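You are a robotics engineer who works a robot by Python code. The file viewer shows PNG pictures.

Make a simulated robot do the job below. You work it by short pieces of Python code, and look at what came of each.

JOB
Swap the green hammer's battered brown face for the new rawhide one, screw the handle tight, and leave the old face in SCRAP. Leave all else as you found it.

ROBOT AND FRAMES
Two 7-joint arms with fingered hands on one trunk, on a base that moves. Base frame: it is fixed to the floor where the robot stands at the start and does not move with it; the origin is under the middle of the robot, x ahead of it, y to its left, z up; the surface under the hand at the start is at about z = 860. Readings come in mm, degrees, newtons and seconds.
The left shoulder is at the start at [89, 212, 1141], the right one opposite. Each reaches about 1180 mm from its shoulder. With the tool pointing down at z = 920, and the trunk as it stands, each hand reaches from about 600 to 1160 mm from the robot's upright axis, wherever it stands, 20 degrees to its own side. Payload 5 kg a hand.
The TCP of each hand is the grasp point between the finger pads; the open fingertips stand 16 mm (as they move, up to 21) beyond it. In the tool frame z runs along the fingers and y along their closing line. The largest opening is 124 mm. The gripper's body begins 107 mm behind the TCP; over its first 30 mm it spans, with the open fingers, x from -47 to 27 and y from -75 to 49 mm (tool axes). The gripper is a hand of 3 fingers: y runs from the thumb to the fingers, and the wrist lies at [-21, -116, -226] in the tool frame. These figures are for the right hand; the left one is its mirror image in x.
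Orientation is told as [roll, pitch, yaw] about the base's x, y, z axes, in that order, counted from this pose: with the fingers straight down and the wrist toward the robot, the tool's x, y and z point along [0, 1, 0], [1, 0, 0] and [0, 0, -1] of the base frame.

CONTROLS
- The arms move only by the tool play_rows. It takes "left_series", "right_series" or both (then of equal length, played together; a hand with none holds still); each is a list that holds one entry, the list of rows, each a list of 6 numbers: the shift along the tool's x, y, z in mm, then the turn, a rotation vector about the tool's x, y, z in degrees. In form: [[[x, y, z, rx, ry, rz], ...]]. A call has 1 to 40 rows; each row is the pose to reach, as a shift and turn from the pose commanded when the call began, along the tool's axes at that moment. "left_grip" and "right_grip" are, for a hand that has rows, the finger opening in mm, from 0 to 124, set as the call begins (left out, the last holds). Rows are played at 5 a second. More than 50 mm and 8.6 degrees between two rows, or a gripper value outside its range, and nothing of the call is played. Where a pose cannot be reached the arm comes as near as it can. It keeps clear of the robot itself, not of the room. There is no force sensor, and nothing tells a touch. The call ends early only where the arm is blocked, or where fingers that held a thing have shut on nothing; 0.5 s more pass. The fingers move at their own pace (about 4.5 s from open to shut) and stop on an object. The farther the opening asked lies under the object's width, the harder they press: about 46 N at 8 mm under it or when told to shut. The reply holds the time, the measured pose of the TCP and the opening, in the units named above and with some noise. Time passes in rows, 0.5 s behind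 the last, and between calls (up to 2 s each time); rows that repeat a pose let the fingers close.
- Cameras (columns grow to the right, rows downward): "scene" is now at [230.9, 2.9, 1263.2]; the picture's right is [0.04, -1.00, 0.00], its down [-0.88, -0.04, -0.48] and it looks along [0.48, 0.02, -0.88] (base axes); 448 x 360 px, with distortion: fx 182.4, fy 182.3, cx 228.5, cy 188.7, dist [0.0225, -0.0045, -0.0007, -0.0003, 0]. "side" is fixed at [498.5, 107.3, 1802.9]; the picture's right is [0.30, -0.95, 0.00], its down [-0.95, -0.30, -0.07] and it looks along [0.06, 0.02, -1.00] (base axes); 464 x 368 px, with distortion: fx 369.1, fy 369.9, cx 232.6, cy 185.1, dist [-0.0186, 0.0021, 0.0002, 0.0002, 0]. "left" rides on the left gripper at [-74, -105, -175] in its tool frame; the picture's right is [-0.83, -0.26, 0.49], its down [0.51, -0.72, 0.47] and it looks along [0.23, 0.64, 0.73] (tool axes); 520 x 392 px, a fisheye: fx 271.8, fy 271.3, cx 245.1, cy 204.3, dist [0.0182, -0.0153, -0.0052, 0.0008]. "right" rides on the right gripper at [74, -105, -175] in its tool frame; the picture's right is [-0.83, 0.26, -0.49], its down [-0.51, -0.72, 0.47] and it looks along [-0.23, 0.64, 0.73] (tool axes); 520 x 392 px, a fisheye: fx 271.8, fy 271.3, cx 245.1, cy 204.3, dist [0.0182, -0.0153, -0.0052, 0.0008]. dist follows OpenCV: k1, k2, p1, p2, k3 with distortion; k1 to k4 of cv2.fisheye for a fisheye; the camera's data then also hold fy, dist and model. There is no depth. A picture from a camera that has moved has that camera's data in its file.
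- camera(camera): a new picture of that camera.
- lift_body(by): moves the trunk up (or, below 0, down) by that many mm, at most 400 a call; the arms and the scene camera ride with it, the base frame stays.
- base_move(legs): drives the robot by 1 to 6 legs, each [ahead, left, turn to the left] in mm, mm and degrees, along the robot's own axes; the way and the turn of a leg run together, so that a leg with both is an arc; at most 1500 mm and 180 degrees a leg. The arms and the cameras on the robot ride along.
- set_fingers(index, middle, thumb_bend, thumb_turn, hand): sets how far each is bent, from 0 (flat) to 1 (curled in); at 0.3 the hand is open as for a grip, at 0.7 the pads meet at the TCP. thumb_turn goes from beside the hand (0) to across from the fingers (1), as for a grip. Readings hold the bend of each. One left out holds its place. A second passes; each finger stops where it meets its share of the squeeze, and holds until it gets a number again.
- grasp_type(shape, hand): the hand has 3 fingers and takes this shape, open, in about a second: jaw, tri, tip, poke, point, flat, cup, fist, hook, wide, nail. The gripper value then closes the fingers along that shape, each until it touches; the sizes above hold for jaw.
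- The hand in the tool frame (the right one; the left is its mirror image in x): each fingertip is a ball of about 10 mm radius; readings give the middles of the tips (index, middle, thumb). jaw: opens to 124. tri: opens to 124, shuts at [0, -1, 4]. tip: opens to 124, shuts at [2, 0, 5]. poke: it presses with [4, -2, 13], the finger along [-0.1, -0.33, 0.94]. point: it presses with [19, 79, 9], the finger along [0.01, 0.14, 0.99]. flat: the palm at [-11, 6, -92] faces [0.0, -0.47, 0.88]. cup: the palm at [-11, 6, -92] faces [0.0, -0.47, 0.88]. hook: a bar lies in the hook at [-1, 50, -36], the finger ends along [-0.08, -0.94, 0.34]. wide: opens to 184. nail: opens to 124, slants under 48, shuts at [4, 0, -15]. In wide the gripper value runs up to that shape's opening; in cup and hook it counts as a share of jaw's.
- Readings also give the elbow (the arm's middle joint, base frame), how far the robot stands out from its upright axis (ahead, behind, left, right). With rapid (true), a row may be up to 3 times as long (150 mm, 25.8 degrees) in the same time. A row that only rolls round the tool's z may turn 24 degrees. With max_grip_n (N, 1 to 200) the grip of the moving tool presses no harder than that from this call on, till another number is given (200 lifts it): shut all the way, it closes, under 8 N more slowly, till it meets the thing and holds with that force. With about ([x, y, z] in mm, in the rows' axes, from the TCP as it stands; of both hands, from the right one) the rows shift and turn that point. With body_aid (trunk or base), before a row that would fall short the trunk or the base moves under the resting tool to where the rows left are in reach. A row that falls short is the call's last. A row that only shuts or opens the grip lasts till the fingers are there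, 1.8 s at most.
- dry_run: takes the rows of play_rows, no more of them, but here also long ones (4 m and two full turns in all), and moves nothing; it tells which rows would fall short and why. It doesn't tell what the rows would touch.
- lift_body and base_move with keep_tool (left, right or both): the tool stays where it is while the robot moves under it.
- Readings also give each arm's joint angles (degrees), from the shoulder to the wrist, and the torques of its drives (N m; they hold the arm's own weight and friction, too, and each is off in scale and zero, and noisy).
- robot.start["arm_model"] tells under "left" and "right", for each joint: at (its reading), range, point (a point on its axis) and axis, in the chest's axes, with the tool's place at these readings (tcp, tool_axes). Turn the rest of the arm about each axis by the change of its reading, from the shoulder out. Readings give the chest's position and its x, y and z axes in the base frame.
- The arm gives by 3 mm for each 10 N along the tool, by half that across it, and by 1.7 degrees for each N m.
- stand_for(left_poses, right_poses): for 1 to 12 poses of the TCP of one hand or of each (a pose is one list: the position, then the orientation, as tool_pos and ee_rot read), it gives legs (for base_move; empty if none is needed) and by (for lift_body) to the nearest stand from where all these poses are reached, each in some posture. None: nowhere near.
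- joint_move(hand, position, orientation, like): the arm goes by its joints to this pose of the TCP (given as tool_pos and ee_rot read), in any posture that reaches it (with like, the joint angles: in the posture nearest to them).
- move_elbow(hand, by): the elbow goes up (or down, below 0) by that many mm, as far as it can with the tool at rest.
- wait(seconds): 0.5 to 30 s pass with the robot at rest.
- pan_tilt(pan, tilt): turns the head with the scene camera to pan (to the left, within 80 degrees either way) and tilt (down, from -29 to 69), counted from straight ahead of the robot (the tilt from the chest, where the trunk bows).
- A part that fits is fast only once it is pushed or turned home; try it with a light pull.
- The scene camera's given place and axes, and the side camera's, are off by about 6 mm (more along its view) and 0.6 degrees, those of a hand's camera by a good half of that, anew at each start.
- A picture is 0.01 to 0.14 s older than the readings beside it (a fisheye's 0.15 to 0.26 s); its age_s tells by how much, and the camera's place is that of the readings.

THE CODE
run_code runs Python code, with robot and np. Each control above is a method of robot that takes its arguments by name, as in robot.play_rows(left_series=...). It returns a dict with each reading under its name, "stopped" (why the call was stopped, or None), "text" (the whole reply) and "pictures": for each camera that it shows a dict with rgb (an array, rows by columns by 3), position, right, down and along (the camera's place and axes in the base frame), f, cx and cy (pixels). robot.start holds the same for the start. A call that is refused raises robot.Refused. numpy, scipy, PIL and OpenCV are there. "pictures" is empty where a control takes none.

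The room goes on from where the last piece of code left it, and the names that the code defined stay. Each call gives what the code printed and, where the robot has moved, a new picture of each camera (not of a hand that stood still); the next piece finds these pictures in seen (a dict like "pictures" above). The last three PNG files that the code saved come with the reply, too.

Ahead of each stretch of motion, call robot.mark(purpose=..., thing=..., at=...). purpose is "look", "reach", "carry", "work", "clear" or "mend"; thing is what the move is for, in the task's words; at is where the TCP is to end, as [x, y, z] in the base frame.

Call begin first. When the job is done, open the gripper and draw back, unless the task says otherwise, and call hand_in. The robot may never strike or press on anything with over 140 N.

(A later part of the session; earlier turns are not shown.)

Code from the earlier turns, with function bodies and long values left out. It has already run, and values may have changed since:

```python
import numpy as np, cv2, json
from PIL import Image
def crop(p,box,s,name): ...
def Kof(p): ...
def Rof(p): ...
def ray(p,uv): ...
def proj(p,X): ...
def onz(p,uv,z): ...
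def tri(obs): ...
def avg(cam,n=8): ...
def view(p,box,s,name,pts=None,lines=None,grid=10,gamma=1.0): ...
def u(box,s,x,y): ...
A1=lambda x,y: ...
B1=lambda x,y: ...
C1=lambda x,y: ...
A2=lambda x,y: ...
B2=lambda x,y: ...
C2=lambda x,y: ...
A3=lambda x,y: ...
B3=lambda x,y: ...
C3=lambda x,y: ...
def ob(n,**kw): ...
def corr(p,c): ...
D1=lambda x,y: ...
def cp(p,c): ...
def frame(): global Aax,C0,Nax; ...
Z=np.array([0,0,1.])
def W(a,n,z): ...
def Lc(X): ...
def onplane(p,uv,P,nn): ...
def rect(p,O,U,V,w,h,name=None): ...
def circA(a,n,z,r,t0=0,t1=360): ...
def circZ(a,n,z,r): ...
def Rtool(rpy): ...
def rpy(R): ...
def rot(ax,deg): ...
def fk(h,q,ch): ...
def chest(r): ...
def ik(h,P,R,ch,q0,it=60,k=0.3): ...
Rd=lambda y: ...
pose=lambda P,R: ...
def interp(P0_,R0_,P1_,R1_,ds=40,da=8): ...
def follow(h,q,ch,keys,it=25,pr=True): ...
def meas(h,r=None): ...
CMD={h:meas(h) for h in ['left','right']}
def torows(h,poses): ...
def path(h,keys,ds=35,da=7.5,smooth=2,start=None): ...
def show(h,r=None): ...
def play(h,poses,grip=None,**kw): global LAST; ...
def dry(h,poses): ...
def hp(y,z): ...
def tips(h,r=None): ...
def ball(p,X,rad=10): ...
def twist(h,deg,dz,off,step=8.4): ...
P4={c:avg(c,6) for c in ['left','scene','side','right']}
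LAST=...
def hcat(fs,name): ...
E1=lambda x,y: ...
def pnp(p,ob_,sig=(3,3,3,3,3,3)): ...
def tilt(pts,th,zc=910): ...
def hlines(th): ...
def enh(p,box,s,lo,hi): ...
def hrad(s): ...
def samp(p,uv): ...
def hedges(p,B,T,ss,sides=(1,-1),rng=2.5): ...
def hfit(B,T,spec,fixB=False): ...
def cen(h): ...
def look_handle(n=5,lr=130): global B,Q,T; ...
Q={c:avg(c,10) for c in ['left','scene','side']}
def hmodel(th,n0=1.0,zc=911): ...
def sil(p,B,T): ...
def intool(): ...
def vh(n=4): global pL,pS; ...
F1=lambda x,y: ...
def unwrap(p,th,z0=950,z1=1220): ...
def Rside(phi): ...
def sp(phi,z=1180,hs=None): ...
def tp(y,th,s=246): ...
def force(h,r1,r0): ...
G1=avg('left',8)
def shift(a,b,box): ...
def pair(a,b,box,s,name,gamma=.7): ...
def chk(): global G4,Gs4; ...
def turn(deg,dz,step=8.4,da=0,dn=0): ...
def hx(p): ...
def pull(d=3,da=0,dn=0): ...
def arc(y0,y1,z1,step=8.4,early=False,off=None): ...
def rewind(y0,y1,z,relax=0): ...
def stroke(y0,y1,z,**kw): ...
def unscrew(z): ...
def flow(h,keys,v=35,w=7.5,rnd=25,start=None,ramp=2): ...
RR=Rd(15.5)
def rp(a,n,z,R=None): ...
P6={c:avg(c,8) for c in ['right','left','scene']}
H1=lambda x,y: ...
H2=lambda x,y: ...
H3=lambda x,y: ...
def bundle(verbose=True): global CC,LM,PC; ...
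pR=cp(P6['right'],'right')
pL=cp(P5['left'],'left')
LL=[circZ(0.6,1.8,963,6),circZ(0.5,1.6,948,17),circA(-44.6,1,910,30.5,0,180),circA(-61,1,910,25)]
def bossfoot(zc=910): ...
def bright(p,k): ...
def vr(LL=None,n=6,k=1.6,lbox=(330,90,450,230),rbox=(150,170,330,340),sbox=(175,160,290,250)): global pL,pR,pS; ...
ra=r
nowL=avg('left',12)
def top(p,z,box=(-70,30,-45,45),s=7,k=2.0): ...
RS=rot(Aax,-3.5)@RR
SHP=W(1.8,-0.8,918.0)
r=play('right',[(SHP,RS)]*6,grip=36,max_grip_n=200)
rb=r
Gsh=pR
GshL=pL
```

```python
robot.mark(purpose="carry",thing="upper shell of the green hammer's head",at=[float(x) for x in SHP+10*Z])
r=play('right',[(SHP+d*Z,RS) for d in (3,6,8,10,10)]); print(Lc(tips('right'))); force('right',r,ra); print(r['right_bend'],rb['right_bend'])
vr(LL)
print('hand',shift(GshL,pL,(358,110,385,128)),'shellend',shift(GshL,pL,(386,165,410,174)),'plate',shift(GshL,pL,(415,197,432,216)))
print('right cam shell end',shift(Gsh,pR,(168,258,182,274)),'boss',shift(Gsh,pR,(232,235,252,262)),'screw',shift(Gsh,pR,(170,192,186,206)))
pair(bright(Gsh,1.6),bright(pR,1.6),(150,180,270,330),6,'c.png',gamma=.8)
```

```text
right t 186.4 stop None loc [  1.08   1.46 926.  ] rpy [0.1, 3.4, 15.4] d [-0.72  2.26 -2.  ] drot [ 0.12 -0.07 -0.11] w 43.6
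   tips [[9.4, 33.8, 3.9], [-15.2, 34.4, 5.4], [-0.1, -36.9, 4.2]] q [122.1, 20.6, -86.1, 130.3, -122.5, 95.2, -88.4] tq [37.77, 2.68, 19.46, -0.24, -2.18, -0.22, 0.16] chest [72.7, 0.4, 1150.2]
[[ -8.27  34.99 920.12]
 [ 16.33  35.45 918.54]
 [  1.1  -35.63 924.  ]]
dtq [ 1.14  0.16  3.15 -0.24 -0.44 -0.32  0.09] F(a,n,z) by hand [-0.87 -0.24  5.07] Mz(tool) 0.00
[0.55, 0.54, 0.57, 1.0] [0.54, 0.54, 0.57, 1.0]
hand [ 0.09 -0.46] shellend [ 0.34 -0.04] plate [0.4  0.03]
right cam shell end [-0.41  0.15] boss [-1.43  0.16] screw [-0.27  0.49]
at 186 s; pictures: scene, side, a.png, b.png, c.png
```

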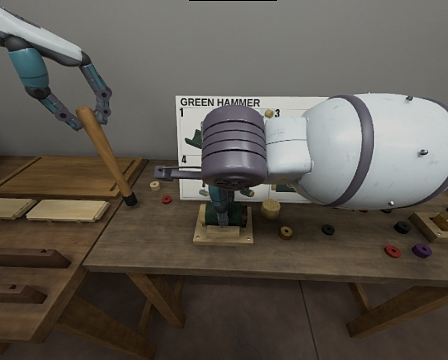

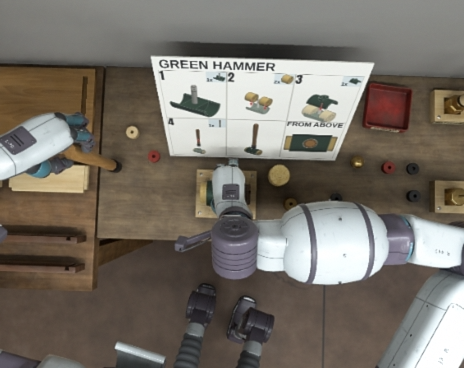

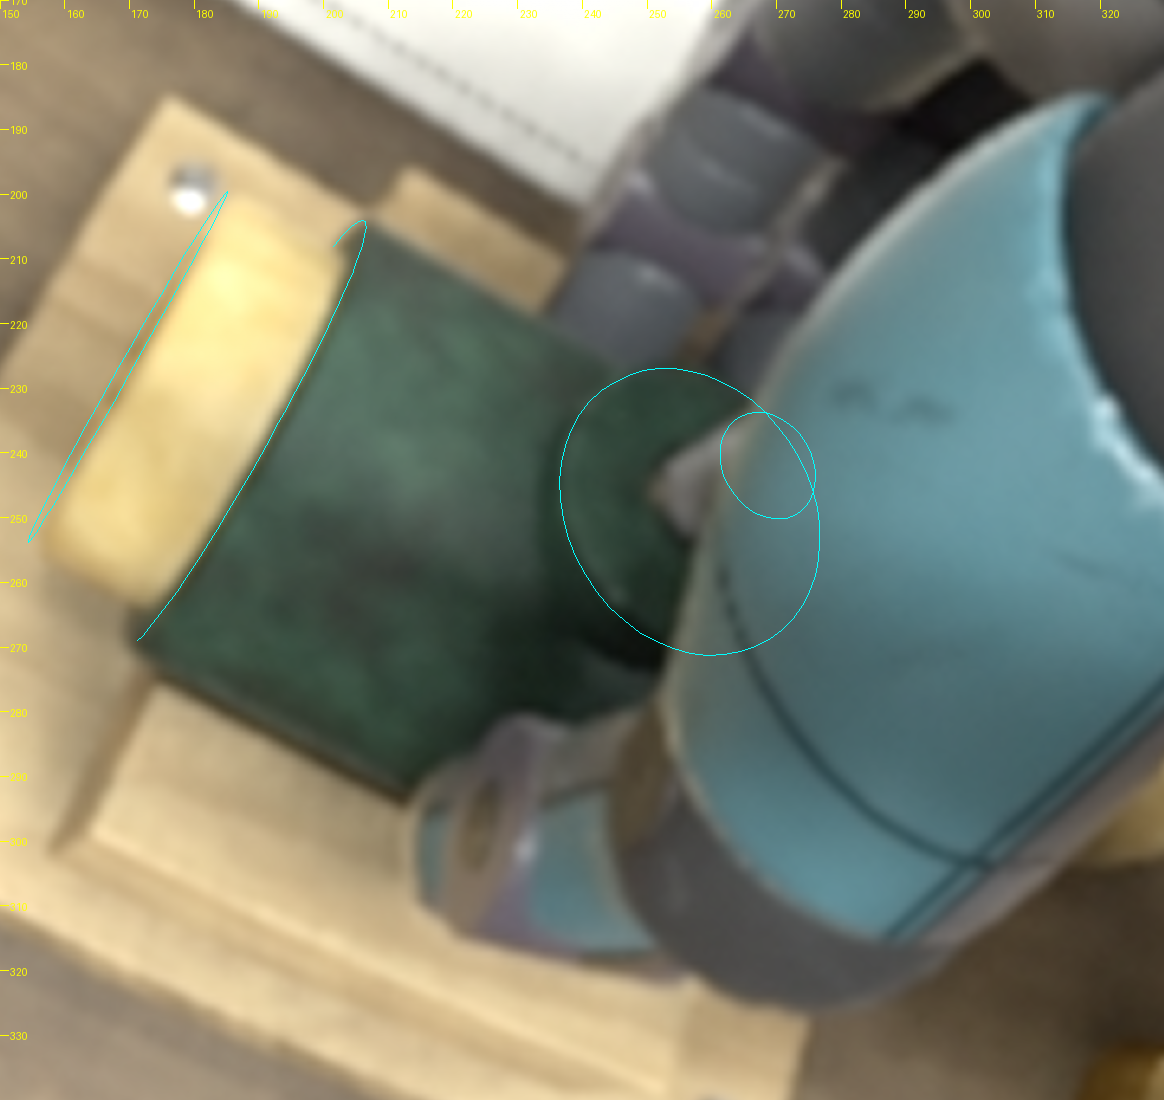

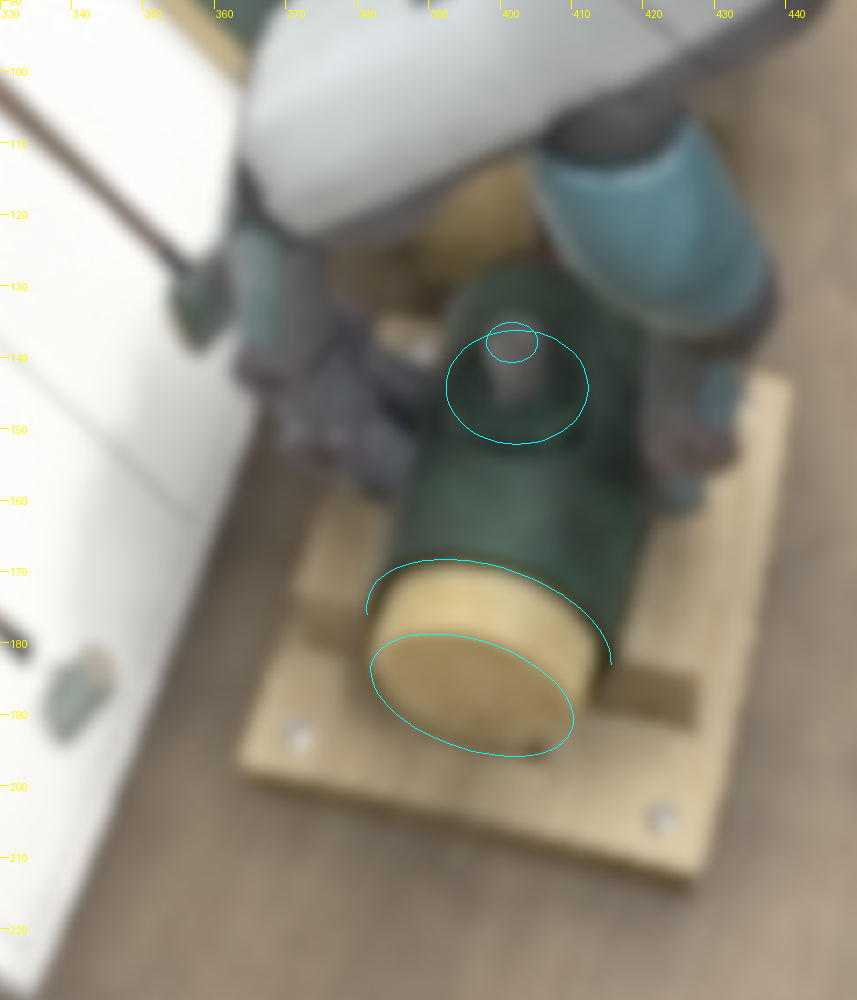

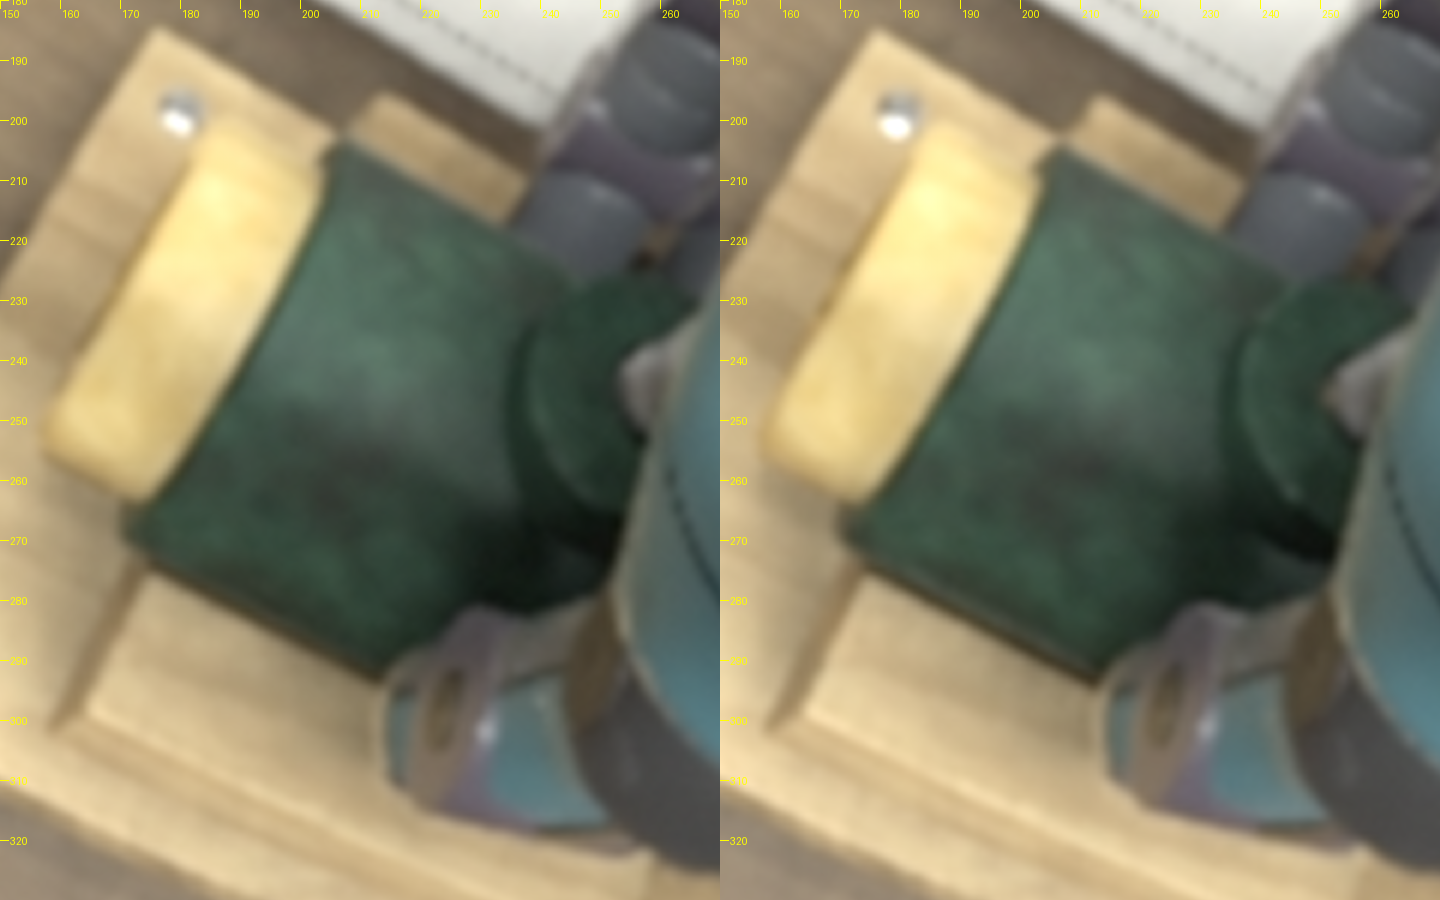

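```python
def cmpsh():
    vr(LL)
    print('hand',shift(GshL,pL,(358,110,385,128)),'shellend',shift(GshL,pL,(386,165,410,174)),'face',shift(GshL,pL,(383,180,410,198)),'plate',shift(GshL,pL,(415,197,432,216)))
    print('right cam shell end',shift(Gsh,pR,(168,258,182,274)),'boss',shift(Gsh,pR,(232,235,252,262)),'screw',shift(Gsh,pR,(170,192,186,206)))
    pair(bright(Gsh,1.6),bright(pR,1.6),(150,180,270,330),6,'a.png',gamma=.8)
robot.mark(purpose="carry",thing="upper shell of the green hammer's head",at=[float(x) for x in SHP+15*Z])
r=play('right',[(SHP+d*Z,RS) for d in (12,14,15,15)]); print(Lc(tips('right'))); force('right',r,ra); print(r['right_bend']); cmpsh()
```

```text
right t 187.7 stop None loc [  0.85   1.   931.7 ] rpy [0.0, 3.2, 15.6] d [-0.95  1.8  -1.3 ] drot [ 0.08 -0.29  0.1 ] w 41.8
   tips [[7.5, 33.4, 5.5], [-16.5, 32.9, 4.8], [-0.6, -36.2, 3.6]] q [122.4, 20.6, -85.7, 130.3, -121.9, 95.3, -88.6] tq [38.7, 2.75, 19.18, 0.12, -2.4, 0.12, 0.22] chest [72.7, 0.5, 1150.3]
[[ -6.71  34.03 924.34]
 [ 17.29  33.61 925.07]
 [  1.51 -35.34 930.13]]
dtq [ 2.07  0.23  2.87  0.12 -0.66  0.02  0.15] F(a,n,z) by hand [0.15 0.08 5.94] Mz(tool) 0.11
[0.55, 0.55, 0.57, 1.0]
hand [-0.35 -3.19] shellend [ 0.34 -0.15] face [0.34 0.  ] plate [ 0.33 -0.03]
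right cam shell end [-2.6   2.24] boss [-4.69  2.77] screw [-2.19  3.45]
at 188 s; pictures: scene, right, side, b.png, c.png, a.png
```

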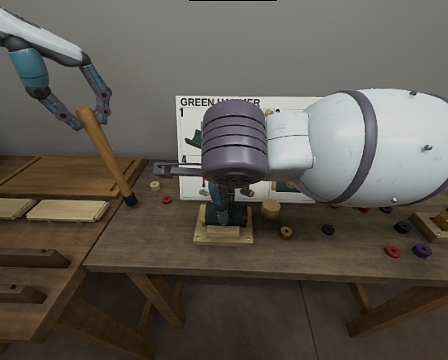

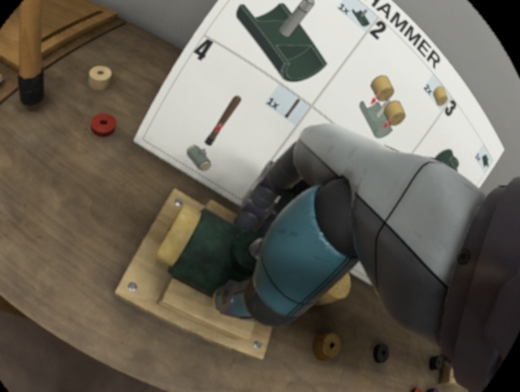

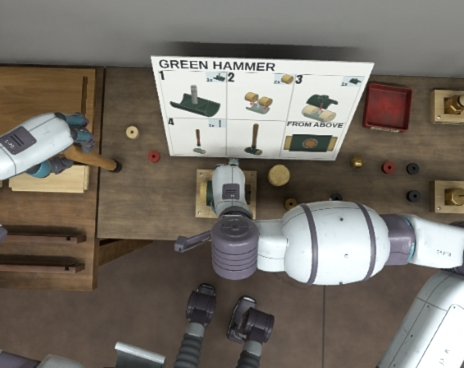

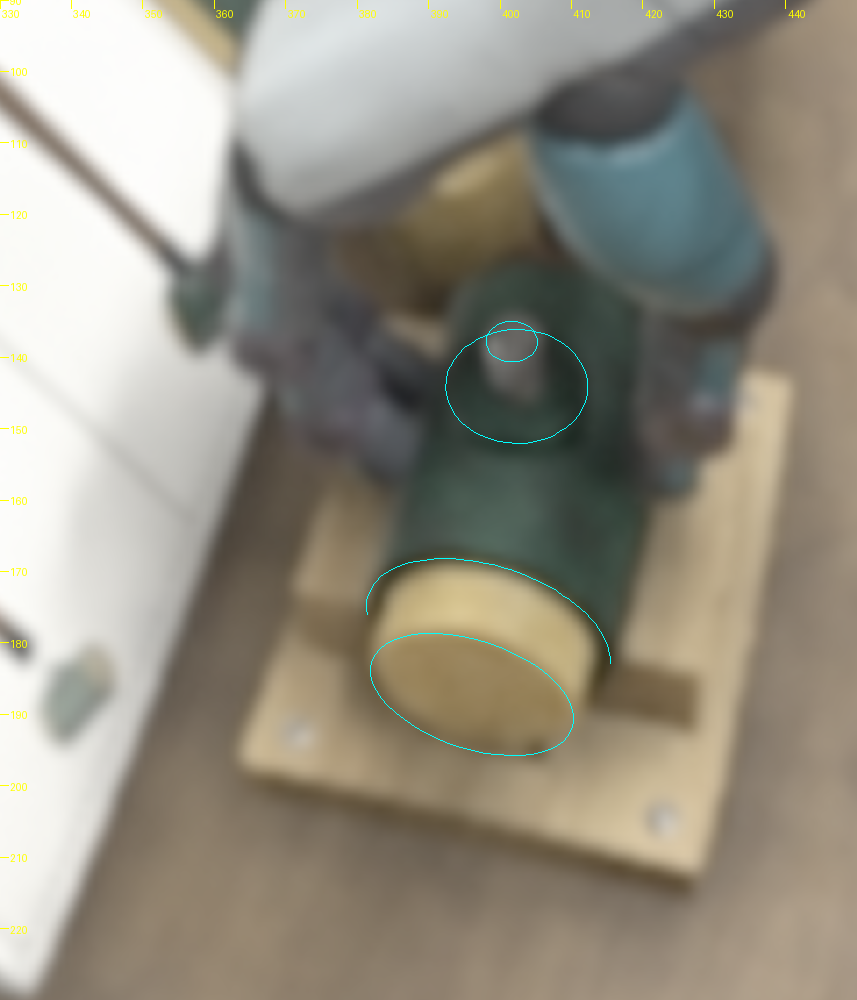

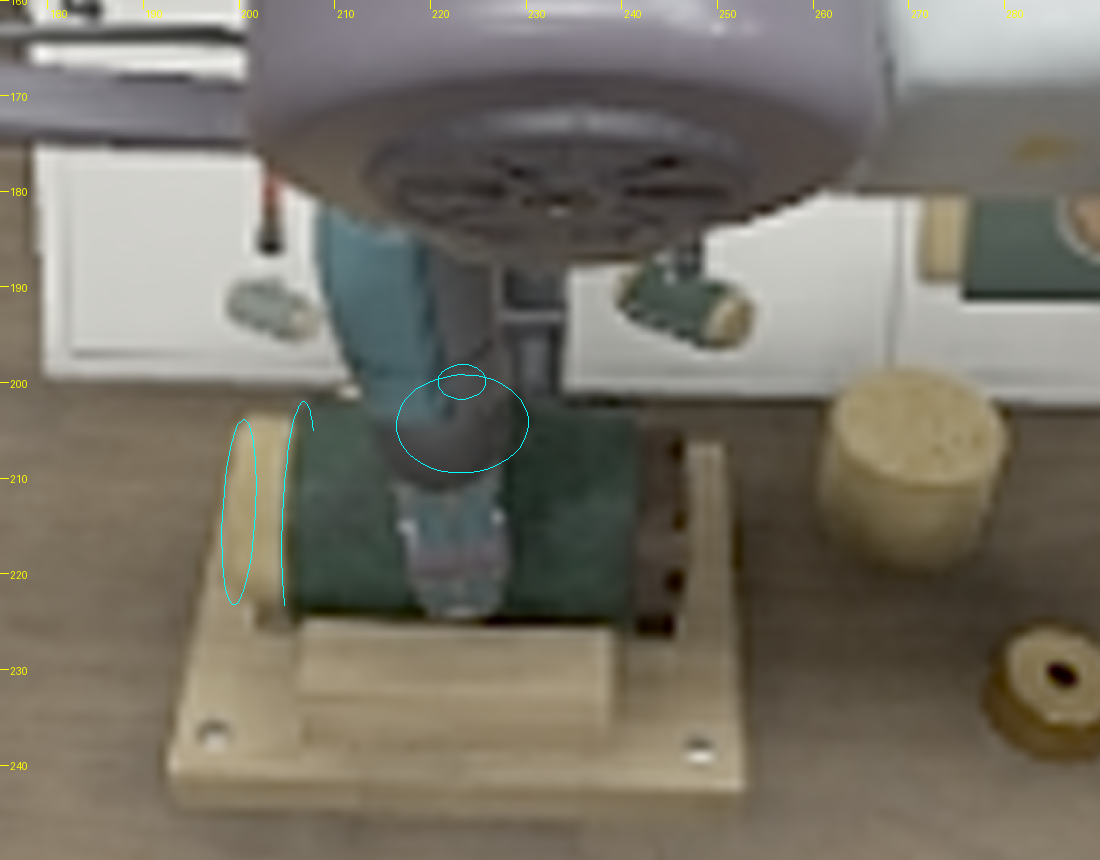

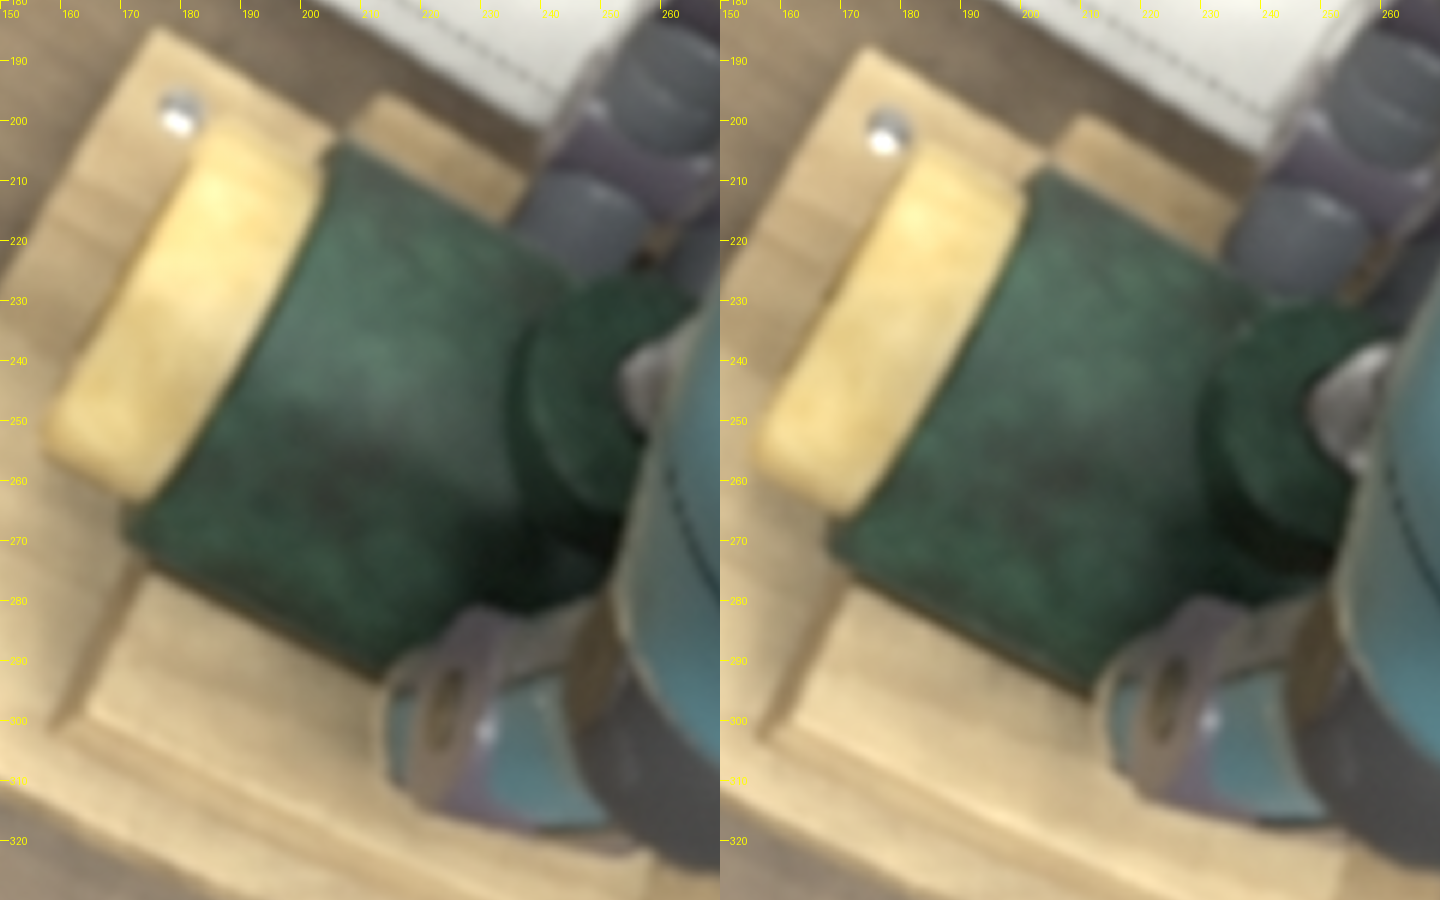

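```python
rs=LAST; Gs_=pL
RS=rot(Aax,1.0)@RR
SHP=W(1.5,-1.0,922.0)
robot.mark(purpose="mend",thing="upper shell of the green hammer's head",at=[float(x) for x in SHP])
r=play('right',[CMD['right']]*2,grip=62); force('right',rs,r); force('right',r,ra); print('hand',shift(Gs_,avg('left',6),(358,107,385,126)))
r=play('right',flow('right',[(SHP,RS)],v=4,rnd=0,ramp=1)); print(Lc(tips('right'))); force('right',r,ra); ra2=r
r=play('right',[(SHP,RS)]*8,grip=0); print(Lc(tips('right'))); force('right',r,ra2); rb=r; print(r['right_bend'])
vr(LL); Gsh=pR; GshL=pL
print('handle in left hand',shift(P6['left'],pL,(222,222,240,238)),shift(P6['left'],pL,(305,290,330,315)))
```

```text
right t 189.1 stop None loc [  2.95  -0.41 933.3 ] rpy [0.0, 3.3, 15.6] d [1.15 0.39 0.3 ] drot [ 0.05 -0.19  0.1 ] w 63.6
   tips [[8.3, 40.6, 5.3], [-15.9, 41.0, 4.0], [0.6, -43.1, 4.2]] q [122.5, 20.7, -85.5, 130.3, -121.6, 95.4, -88.6] tq [35.82, 2.92, 17.19, -0.45, -1.57, -0.12, 0.02] chest [72.6, 0.4, 1150.3]
dtq [ 2.88 -0.17  1.99  0.57 -0.83  0.24  0.2 ] F(a,n,z) by hand [0.65 0.62 5.68] Mz(tool) 0.18
dtq [-0.81  0.4   0.88 -0.45  0.17 -0.22 -0.05] F(a,n,z) by hand [-0.5  -0.54  0.26] Mz(tool) -0.07
hand [-1.56 -2.43]
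right t 190.2 stop None loc [  1.2   -1.48 921.5 ] rpy [0.2, -0.8, 15.5] d [-0.3  -0.48 -0.5 ] drot [0.14 0.25 0.  ] w 62.9
   tips [[8.3, 40.6, 5.3], [-16.3, 40.4, 4.8], [0.4, -41.9, 4.2]] q [121.9, 20.7, -87.7, 132.6, -127.7, 95.6, -86.1] tq [34.55, 1.5, 15.91, 0.54, -1.31, -0.03, -0.07] chest [72.4, 0.4, 1150.3]
[[ -7.12  39.19 916.8 ]
 [ 17.48  38.98 917.21]
 [  0.78 -43.32 916.72]]
dtq [-2.08 -1.02 -0.4   0.54  0.43 -0.13 -0.14] F(a,n,z) by hand [-0.28 -1.11 -1.57] Mz(tool) -0.13
right t 192.6 stop None loc [ -0.04  -1.45 923.4 ] rpy [0.1, -0.7, 15.4] d [-1.54 -0.45  1.4 ] drot [ 0.02  0.32 -0.1 ] w 45.0
   tips [[8.3, 35.5, 5.1], [-14.8, 36.5, 5.7], [0.7, -37.1, 4.5]] q [122.0, 20.6, -87.7, 132.6, -127.6, 95.7, -86.1] tq [35.87, 2.61, 15.48, 0.84, -1.53, -0.26, 0.18] chest [72.2, 0.3, 1150.3]
[[ -8.28  34.13 918.75]
 [ 14.82  35.09 918.12]
 [ -0.81 -38.49 918.45]]
dtq [ 1.32  1.11 -0.43  0.3  -0.22 -0.23  0.25] F(a,n,z) by hand [-1.25  0.72  0.02] Mz(tool) 0.21
[0.54, 0.53, 0.57, 1.0]
handle in left hand [ 0.19 -0.08] [1.62 0.08]
at 193 s; pictures: scene, right, side, a.png, b.png, c.png
```

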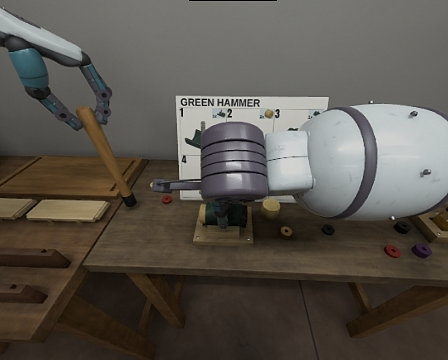

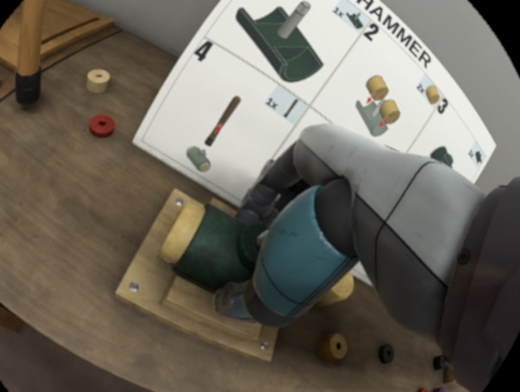

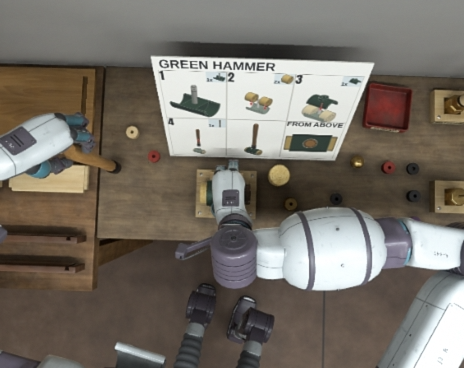

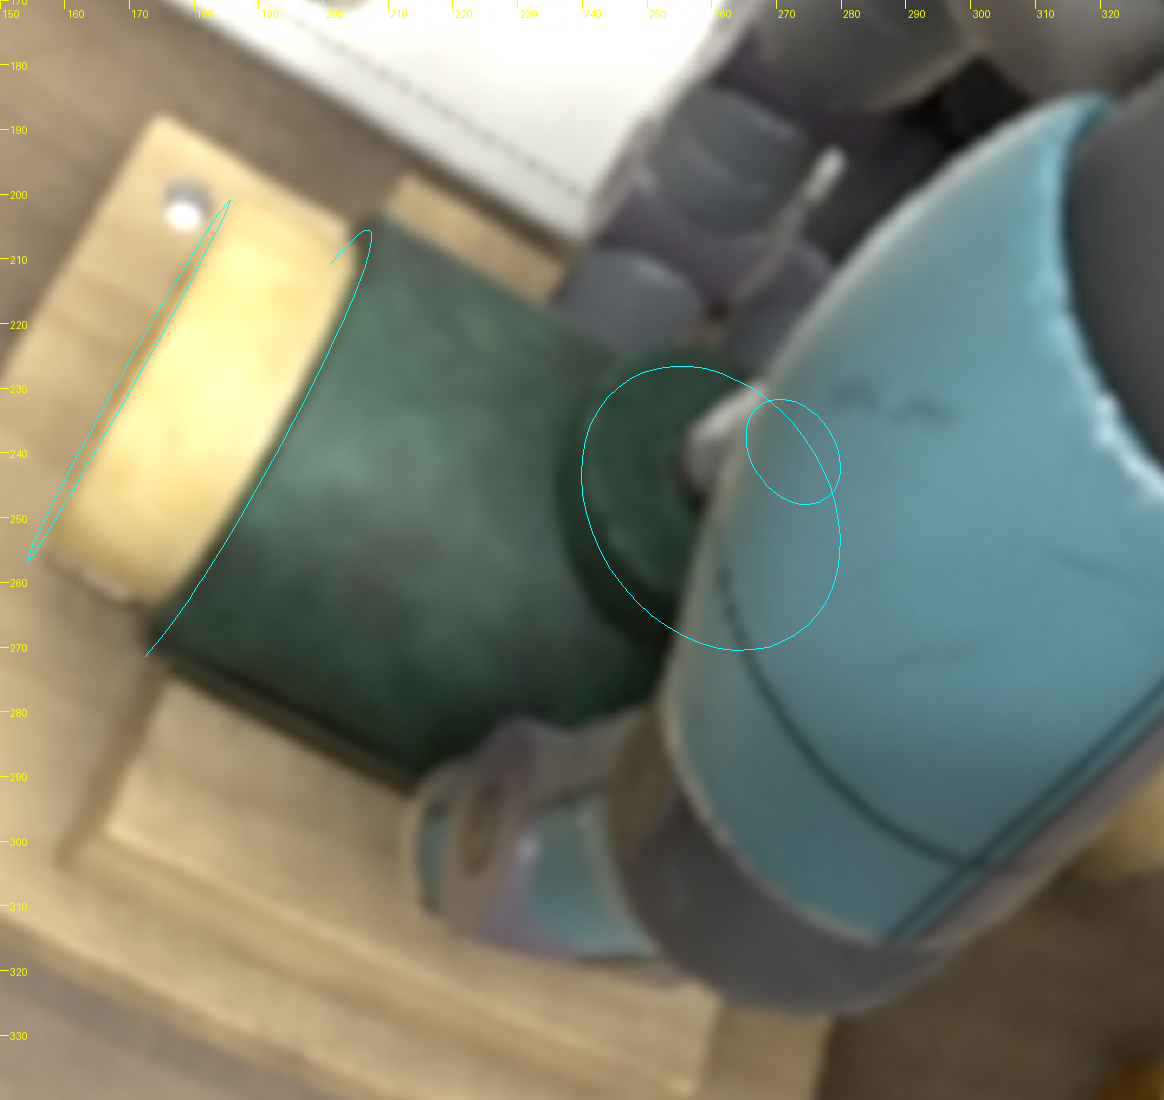

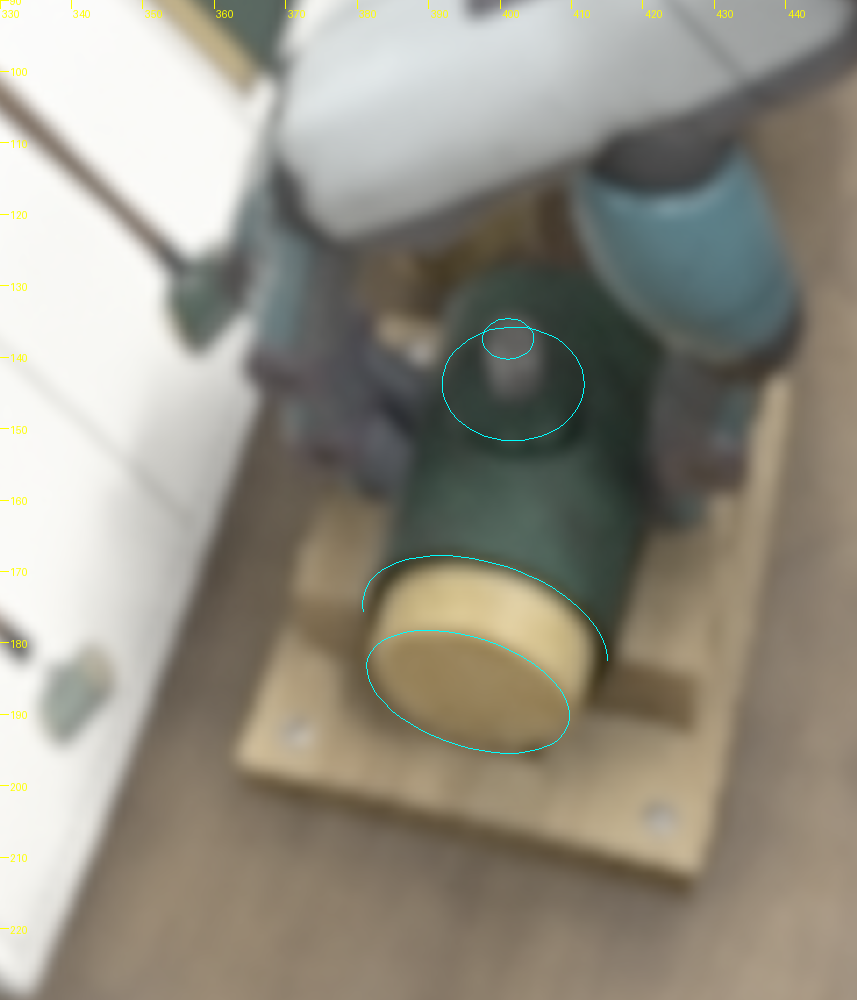

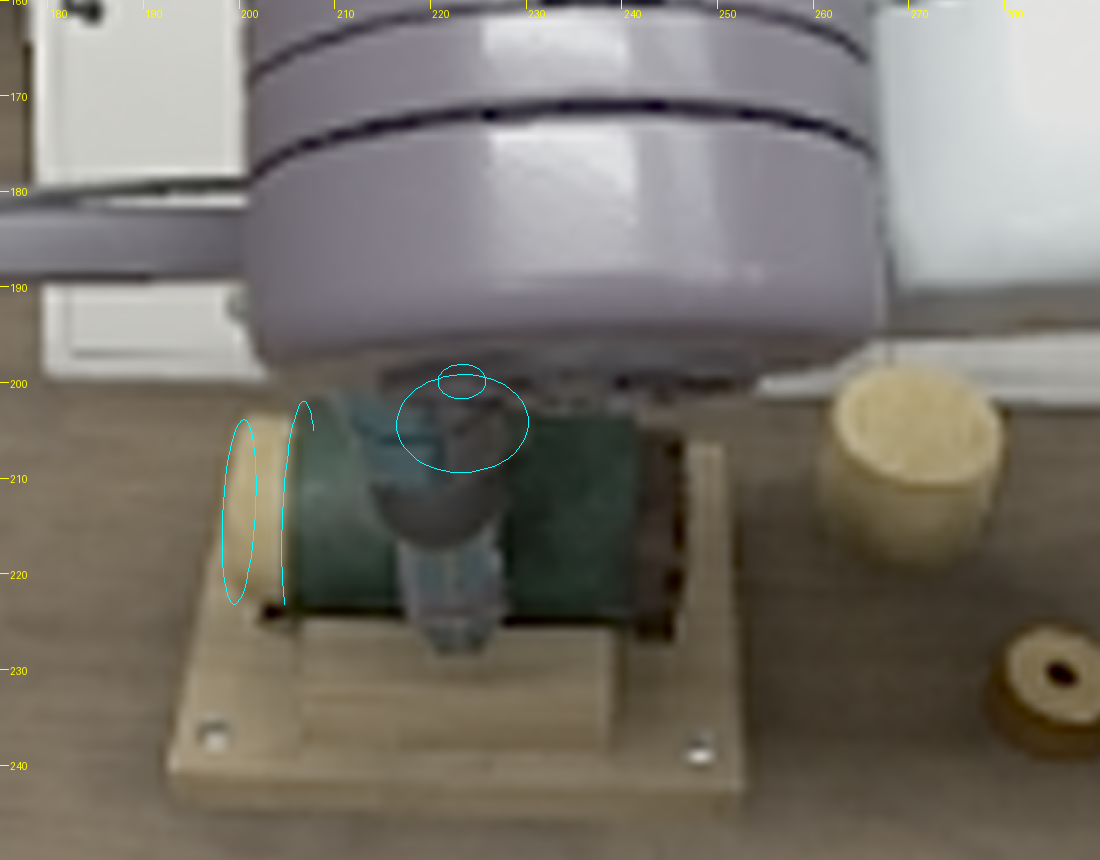

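```python
import inspect
vr(LL)
```

```text
at 193 s; pictures: a.png, b.png, c.png
```

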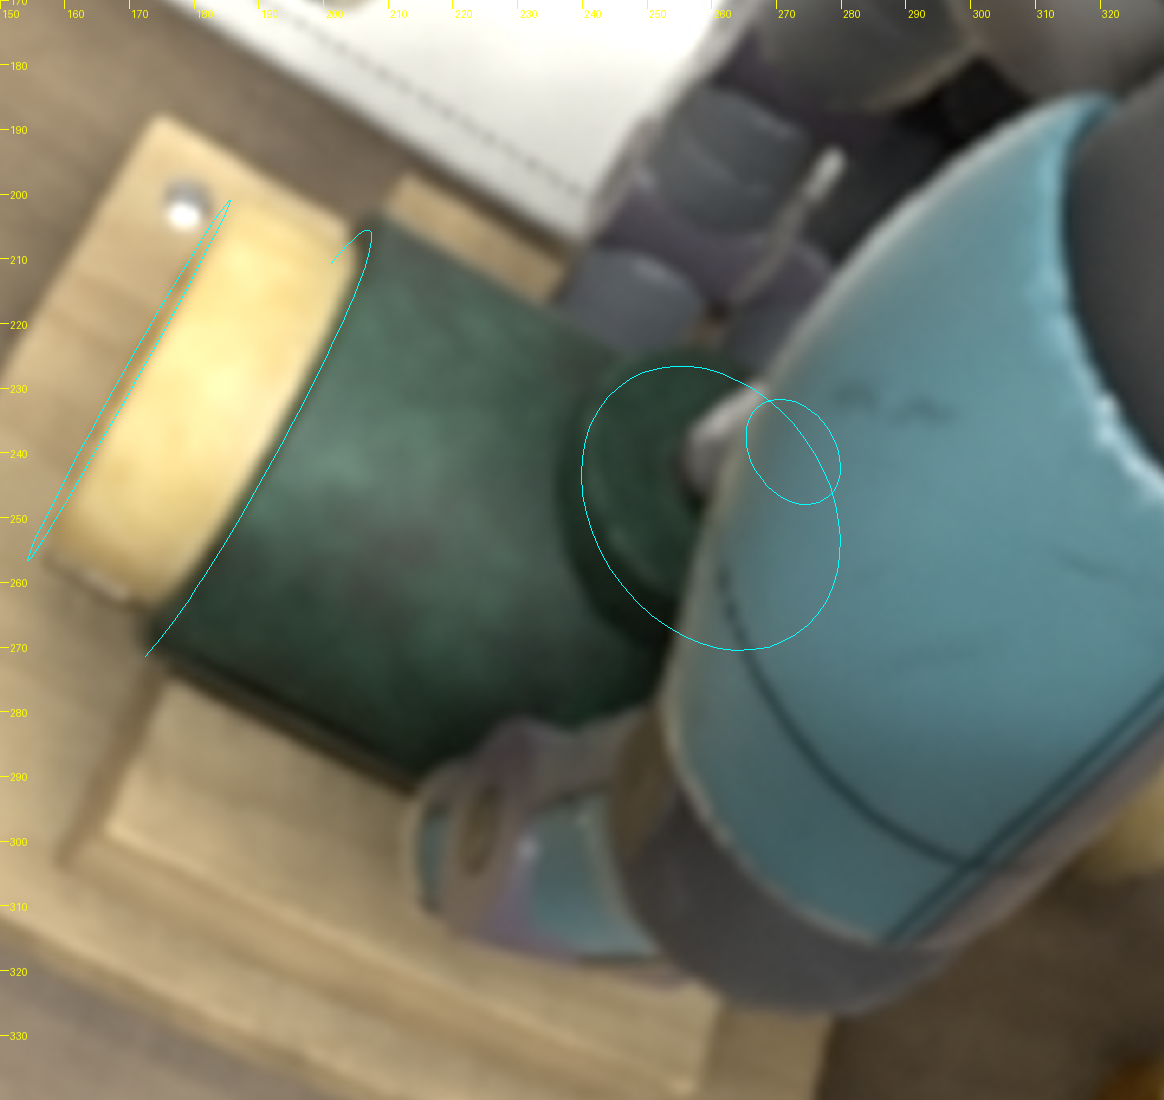

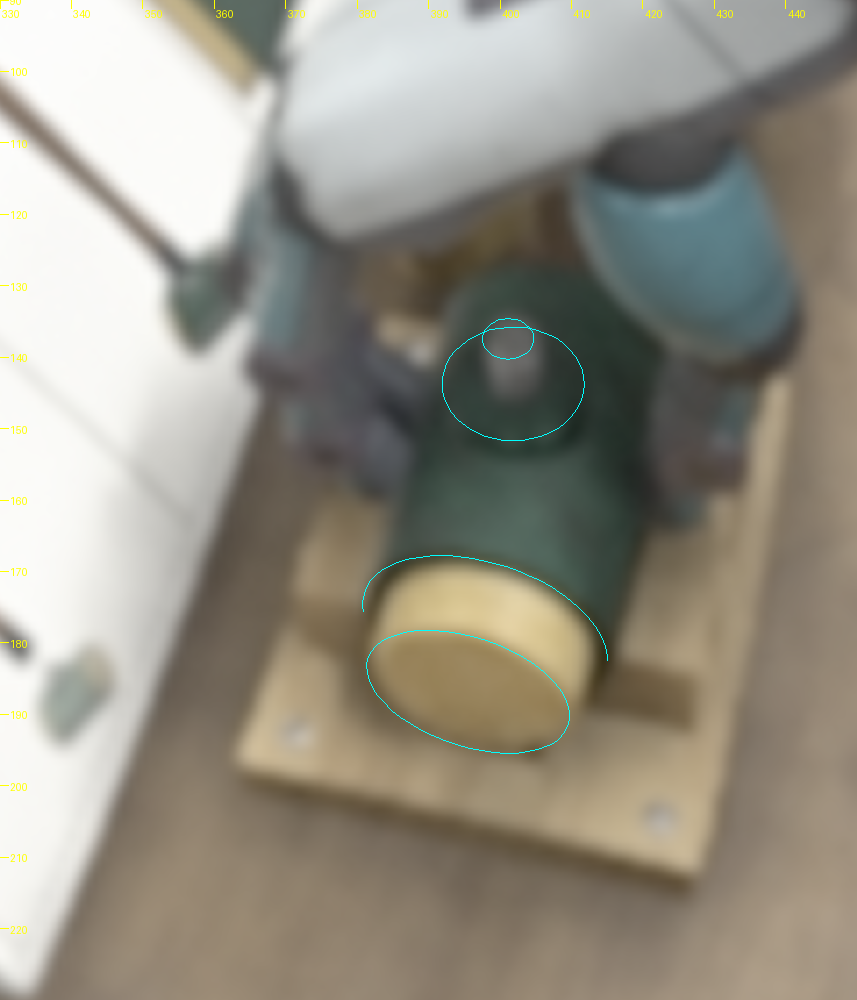

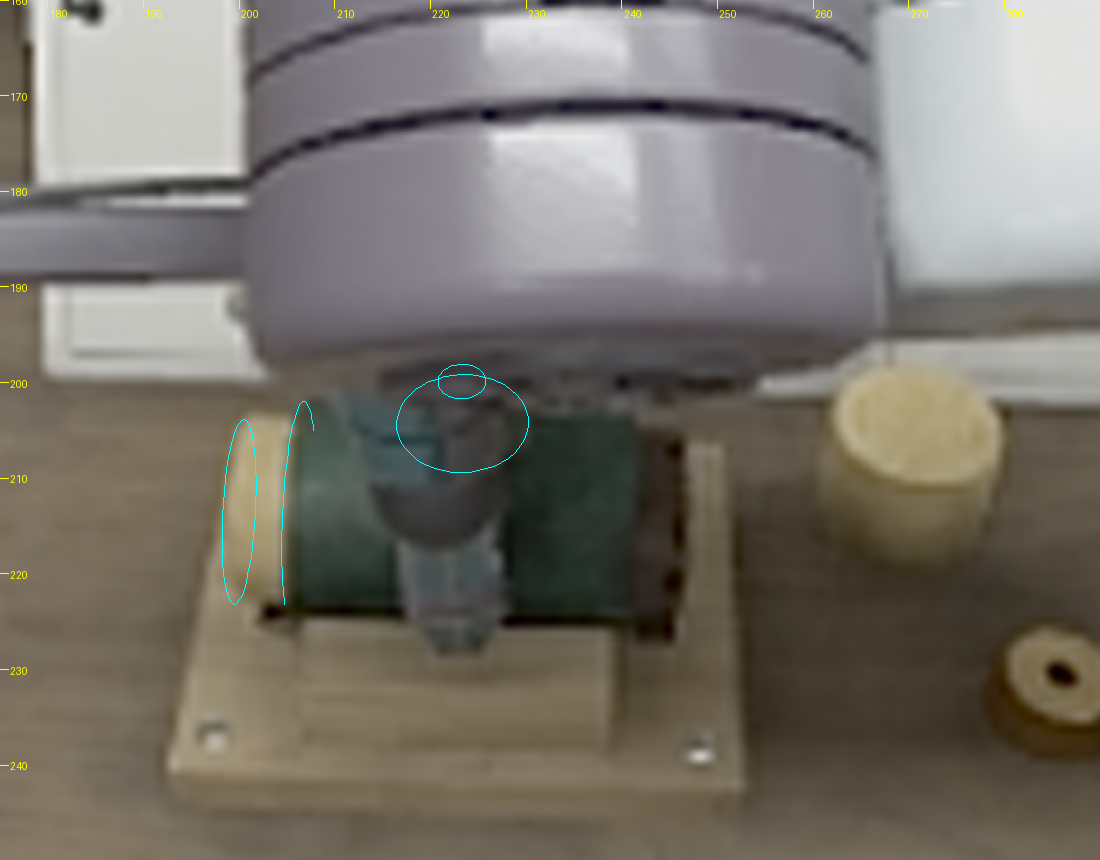

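```python
robot.mark(purpose='carry',thing="upper shell of the green hammer's head",at=list(W(1.5,-1,975)))
r=play('right',[(SHP+Z*d,RS) for d in (1,2,3,4,4)])
force('right',r,ra2); force('right',r,rb); print(r['right_fingertips'],r['right_width']); cmpsh()
```

```text
right t 193.9 stop None loc [  2.04  -1.82 925.3 ] rpy [0.1, -0.7, 15.4] d [ 0.54 -0.82 -0.7 ] drot [ 0.02  0.32 -0.1 ] w 43.7
   tips [[7.9, 34.5, 5.0], [-15.1, 34.6, 4.7], [-0.9, -36.2, 3.9]] q [122.1, 20.6, -87.4, 132.6, -127.2, 95.7, -86.2] tq [37.9, 1.32, 17.5, 1.43, -2.38, 0.04, 0.28] chest [72.4, 0.3, 1150.3]
dtq [ 3.35 -0.18  1.59  0.89 -1.07  0.07  0.35] F(a,n,z) by hand [-0.42  1.09  5.62] Mz(tool) 0.28
dtq [ 2.03 -1.29  2.02  0.59 -0.85  0.3   0.1 ] F(a,n,z) by hand [0.83 0.37 5.59] Mz(tool) 0.07
[[7.9, 34.5, 5.0], [-15.1, 34.6, 4.7], [-0.9, -36.2, 3.9]] 43.7
hand [-0.19 -0.76] shellend [-0.1   0.09] face [-0.03 -0.02] plate [0.1  0.03]
right cam shell end [-0.47  0.62] boss [-2.08  2.4 ] screw [-0.66  1.44]
at 194 s; pictures: scene, side, b.png, c.png, a.png
```

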